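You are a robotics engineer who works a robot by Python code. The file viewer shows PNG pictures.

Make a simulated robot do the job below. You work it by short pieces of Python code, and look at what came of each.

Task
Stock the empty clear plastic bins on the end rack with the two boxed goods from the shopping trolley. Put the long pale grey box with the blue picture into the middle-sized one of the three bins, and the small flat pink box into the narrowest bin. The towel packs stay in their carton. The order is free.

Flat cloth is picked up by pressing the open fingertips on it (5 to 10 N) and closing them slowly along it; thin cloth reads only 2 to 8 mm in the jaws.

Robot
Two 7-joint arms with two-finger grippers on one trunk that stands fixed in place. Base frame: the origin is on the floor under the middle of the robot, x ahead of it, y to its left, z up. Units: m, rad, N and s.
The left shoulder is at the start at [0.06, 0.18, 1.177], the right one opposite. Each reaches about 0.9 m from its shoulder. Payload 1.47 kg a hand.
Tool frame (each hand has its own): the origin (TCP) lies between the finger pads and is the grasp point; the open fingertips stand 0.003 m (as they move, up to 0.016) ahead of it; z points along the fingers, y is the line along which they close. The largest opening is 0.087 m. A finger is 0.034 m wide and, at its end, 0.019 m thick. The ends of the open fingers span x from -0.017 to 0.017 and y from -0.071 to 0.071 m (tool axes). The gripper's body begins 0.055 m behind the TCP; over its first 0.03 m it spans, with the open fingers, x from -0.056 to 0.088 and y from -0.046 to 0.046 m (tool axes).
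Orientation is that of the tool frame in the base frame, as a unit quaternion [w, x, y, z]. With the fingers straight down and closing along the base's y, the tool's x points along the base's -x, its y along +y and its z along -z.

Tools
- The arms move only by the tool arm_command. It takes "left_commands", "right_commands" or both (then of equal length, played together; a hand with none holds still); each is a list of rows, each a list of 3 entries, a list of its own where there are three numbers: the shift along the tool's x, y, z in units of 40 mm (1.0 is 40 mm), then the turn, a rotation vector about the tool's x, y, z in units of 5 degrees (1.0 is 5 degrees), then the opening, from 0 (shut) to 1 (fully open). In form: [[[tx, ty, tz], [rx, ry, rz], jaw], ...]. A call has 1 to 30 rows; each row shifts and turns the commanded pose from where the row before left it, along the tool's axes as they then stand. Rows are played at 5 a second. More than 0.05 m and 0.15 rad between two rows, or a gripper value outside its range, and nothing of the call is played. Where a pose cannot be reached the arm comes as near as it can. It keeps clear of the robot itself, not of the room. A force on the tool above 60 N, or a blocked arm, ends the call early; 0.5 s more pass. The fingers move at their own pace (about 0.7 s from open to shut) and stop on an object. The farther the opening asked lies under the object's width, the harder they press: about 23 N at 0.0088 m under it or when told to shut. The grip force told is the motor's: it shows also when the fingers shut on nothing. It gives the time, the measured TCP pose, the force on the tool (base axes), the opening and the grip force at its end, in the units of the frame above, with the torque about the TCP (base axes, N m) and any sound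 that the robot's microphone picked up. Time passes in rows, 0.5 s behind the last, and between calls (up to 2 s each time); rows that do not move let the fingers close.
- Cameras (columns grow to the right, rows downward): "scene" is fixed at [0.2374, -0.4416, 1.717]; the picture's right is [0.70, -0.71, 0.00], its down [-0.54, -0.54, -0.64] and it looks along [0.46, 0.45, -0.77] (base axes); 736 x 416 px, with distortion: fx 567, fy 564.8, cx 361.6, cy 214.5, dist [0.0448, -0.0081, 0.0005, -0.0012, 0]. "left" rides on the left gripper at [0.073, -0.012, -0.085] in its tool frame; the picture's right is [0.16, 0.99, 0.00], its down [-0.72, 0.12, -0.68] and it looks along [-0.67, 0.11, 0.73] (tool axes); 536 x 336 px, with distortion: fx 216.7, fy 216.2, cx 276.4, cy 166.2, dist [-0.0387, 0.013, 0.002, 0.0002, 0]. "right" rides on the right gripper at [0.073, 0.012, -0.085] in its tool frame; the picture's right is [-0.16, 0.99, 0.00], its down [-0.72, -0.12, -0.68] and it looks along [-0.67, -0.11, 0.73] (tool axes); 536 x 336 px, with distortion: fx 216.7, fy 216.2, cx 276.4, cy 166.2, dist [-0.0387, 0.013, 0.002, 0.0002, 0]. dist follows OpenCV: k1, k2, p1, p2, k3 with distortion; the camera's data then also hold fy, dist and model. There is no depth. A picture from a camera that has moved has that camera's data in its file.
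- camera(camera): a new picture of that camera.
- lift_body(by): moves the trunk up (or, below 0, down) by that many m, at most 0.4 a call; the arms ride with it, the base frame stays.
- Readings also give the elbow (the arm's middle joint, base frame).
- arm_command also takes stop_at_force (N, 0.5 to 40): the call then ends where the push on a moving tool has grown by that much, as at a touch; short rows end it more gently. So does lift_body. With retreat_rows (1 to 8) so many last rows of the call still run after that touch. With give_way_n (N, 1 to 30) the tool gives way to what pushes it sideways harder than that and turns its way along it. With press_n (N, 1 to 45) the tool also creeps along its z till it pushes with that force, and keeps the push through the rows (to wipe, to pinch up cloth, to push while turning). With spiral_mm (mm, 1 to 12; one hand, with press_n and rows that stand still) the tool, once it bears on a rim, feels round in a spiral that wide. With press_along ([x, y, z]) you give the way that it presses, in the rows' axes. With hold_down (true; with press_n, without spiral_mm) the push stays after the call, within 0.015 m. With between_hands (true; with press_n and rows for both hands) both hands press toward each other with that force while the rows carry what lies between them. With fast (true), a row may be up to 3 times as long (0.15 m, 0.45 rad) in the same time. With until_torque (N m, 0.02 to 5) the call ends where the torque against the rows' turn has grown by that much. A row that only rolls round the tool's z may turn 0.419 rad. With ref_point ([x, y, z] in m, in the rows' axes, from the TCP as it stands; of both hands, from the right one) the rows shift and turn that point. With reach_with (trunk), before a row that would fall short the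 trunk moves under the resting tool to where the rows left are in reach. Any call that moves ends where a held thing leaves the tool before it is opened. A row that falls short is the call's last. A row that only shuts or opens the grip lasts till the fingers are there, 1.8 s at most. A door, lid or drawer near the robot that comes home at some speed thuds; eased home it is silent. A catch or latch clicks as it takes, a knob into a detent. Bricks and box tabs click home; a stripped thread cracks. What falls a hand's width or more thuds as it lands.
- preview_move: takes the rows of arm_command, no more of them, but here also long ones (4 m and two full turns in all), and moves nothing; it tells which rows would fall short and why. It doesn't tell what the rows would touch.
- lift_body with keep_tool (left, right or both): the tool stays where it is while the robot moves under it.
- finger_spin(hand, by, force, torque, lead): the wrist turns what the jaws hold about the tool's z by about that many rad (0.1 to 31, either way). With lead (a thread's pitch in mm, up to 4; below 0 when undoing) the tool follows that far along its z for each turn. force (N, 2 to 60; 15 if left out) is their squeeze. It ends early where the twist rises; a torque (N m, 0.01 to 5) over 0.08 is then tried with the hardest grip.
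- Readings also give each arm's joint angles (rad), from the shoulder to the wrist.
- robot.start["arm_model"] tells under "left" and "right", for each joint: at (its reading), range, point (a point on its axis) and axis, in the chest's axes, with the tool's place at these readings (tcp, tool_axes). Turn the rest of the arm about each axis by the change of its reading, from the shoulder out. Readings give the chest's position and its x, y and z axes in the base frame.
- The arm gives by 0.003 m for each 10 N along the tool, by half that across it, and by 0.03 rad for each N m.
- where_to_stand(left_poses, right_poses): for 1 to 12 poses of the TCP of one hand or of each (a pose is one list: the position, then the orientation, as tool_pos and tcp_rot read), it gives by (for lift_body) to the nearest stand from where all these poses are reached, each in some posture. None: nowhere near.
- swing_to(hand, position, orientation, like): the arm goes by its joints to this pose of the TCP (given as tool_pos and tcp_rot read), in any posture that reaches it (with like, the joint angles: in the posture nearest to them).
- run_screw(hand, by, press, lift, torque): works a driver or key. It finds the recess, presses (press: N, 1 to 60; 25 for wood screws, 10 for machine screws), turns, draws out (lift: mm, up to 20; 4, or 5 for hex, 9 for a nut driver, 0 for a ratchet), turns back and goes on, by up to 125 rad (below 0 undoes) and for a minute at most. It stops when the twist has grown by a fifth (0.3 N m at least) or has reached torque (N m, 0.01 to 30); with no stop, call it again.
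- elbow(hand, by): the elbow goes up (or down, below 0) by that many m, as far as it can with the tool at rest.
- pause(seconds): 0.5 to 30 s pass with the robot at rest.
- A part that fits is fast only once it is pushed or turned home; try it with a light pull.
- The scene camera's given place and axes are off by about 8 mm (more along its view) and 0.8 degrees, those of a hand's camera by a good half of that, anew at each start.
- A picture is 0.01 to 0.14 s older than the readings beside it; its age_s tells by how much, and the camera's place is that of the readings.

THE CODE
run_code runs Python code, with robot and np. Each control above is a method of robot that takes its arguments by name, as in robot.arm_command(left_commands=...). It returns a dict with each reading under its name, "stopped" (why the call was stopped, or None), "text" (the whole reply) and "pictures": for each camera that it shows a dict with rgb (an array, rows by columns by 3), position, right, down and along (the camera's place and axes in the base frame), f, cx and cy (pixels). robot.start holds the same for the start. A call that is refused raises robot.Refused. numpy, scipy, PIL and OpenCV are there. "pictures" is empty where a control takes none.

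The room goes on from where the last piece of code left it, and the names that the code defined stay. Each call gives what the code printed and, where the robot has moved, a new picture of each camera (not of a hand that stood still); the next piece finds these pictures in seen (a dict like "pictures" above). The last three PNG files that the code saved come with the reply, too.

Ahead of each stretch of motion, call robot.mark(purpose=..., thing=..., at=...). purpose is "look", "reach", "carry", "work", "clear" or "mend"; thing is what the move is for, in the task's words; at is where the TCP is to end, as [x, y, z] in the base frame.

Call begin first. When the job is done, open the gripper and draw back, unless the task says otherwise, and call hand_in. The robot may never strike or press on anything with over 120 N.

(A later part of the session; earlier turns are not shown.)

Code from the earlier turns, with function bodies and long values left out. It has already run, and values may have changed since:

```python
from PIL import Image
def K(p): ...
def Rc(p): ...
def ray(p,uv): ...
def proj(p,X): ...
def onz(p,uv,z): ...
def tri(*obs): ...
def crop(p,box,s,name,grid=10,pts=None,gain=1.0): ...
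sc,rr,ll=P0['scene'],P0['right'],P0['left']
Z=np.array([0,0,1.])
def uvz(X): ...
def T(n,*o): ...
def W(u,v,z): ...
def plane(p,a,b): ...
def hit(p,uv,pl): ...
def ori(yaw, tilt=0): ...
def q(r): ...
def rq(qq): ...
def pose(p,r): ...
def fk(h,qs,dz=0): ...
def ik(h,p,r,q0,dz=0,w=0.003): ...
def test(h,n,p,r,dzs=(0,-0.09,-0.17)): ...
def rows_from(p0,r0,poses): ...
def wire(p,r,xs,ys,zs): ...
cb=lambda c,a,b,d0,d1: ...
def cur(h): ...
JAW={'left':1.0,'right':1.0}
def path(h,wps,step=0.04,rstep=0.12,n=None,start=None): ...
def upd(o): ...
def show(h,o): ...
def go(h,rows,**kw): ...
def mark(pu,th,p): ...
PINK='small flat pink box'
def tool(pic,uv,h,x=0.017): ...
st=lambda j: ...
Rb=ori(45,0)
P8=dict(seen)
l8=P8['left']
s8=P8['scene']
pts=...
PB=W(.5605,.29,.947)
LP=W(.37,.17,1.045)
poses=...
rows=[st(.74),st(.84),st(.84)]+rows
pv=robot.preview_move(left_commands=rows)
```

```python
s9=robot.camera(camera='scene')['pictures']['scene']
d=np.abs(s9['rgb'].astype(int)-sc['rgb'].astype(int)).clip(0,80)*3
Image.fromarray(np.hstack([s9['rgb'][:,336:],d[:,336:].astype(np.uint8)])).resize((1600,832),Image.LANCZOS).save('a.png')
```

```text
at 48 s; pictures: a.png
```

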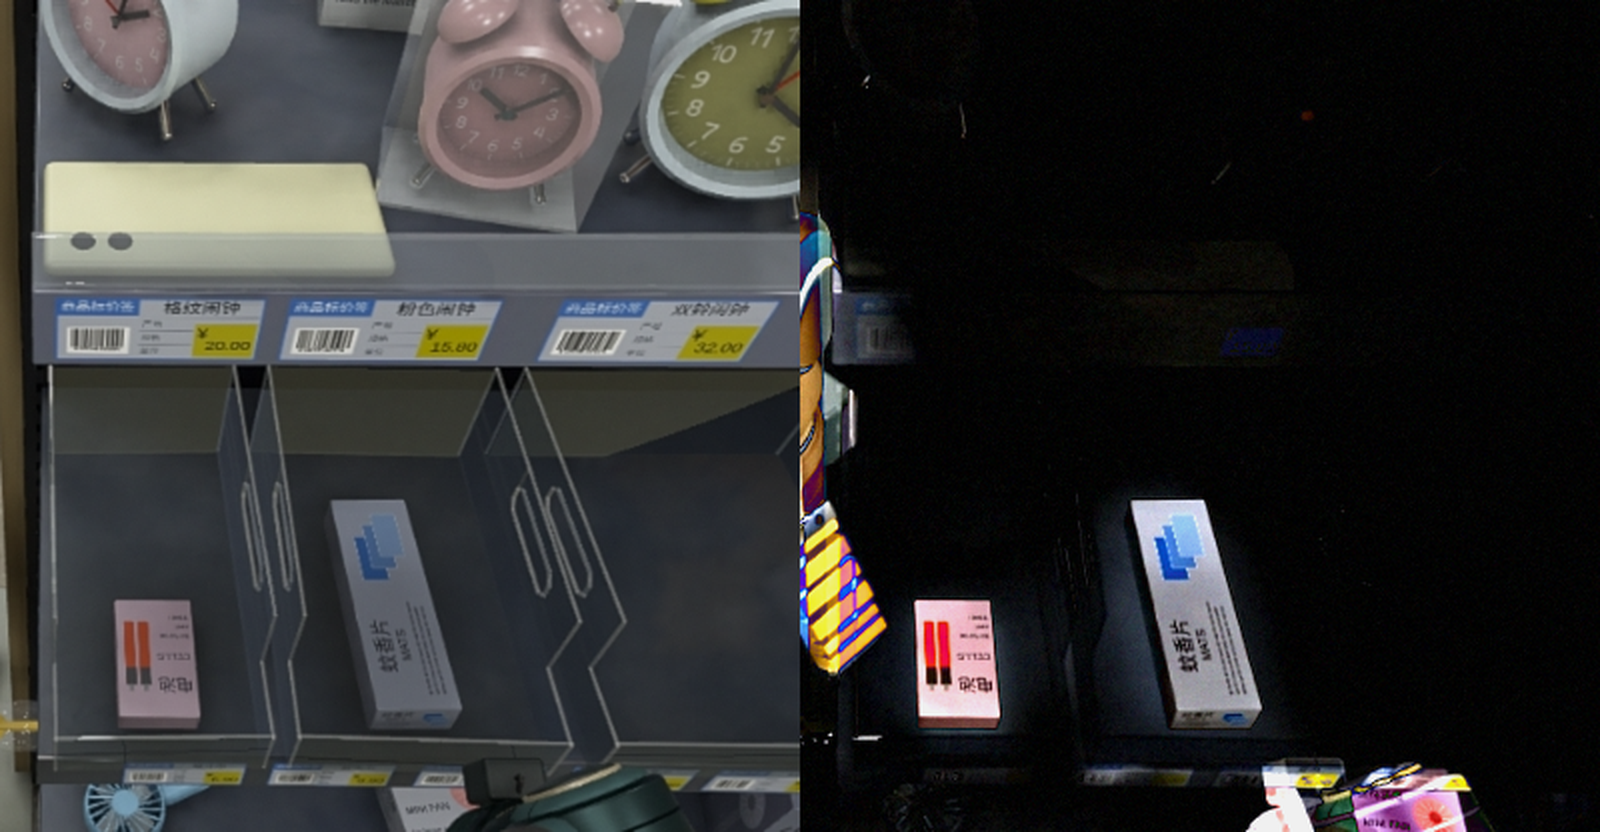

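Request:
hand_in()

```text
Handed in.
```

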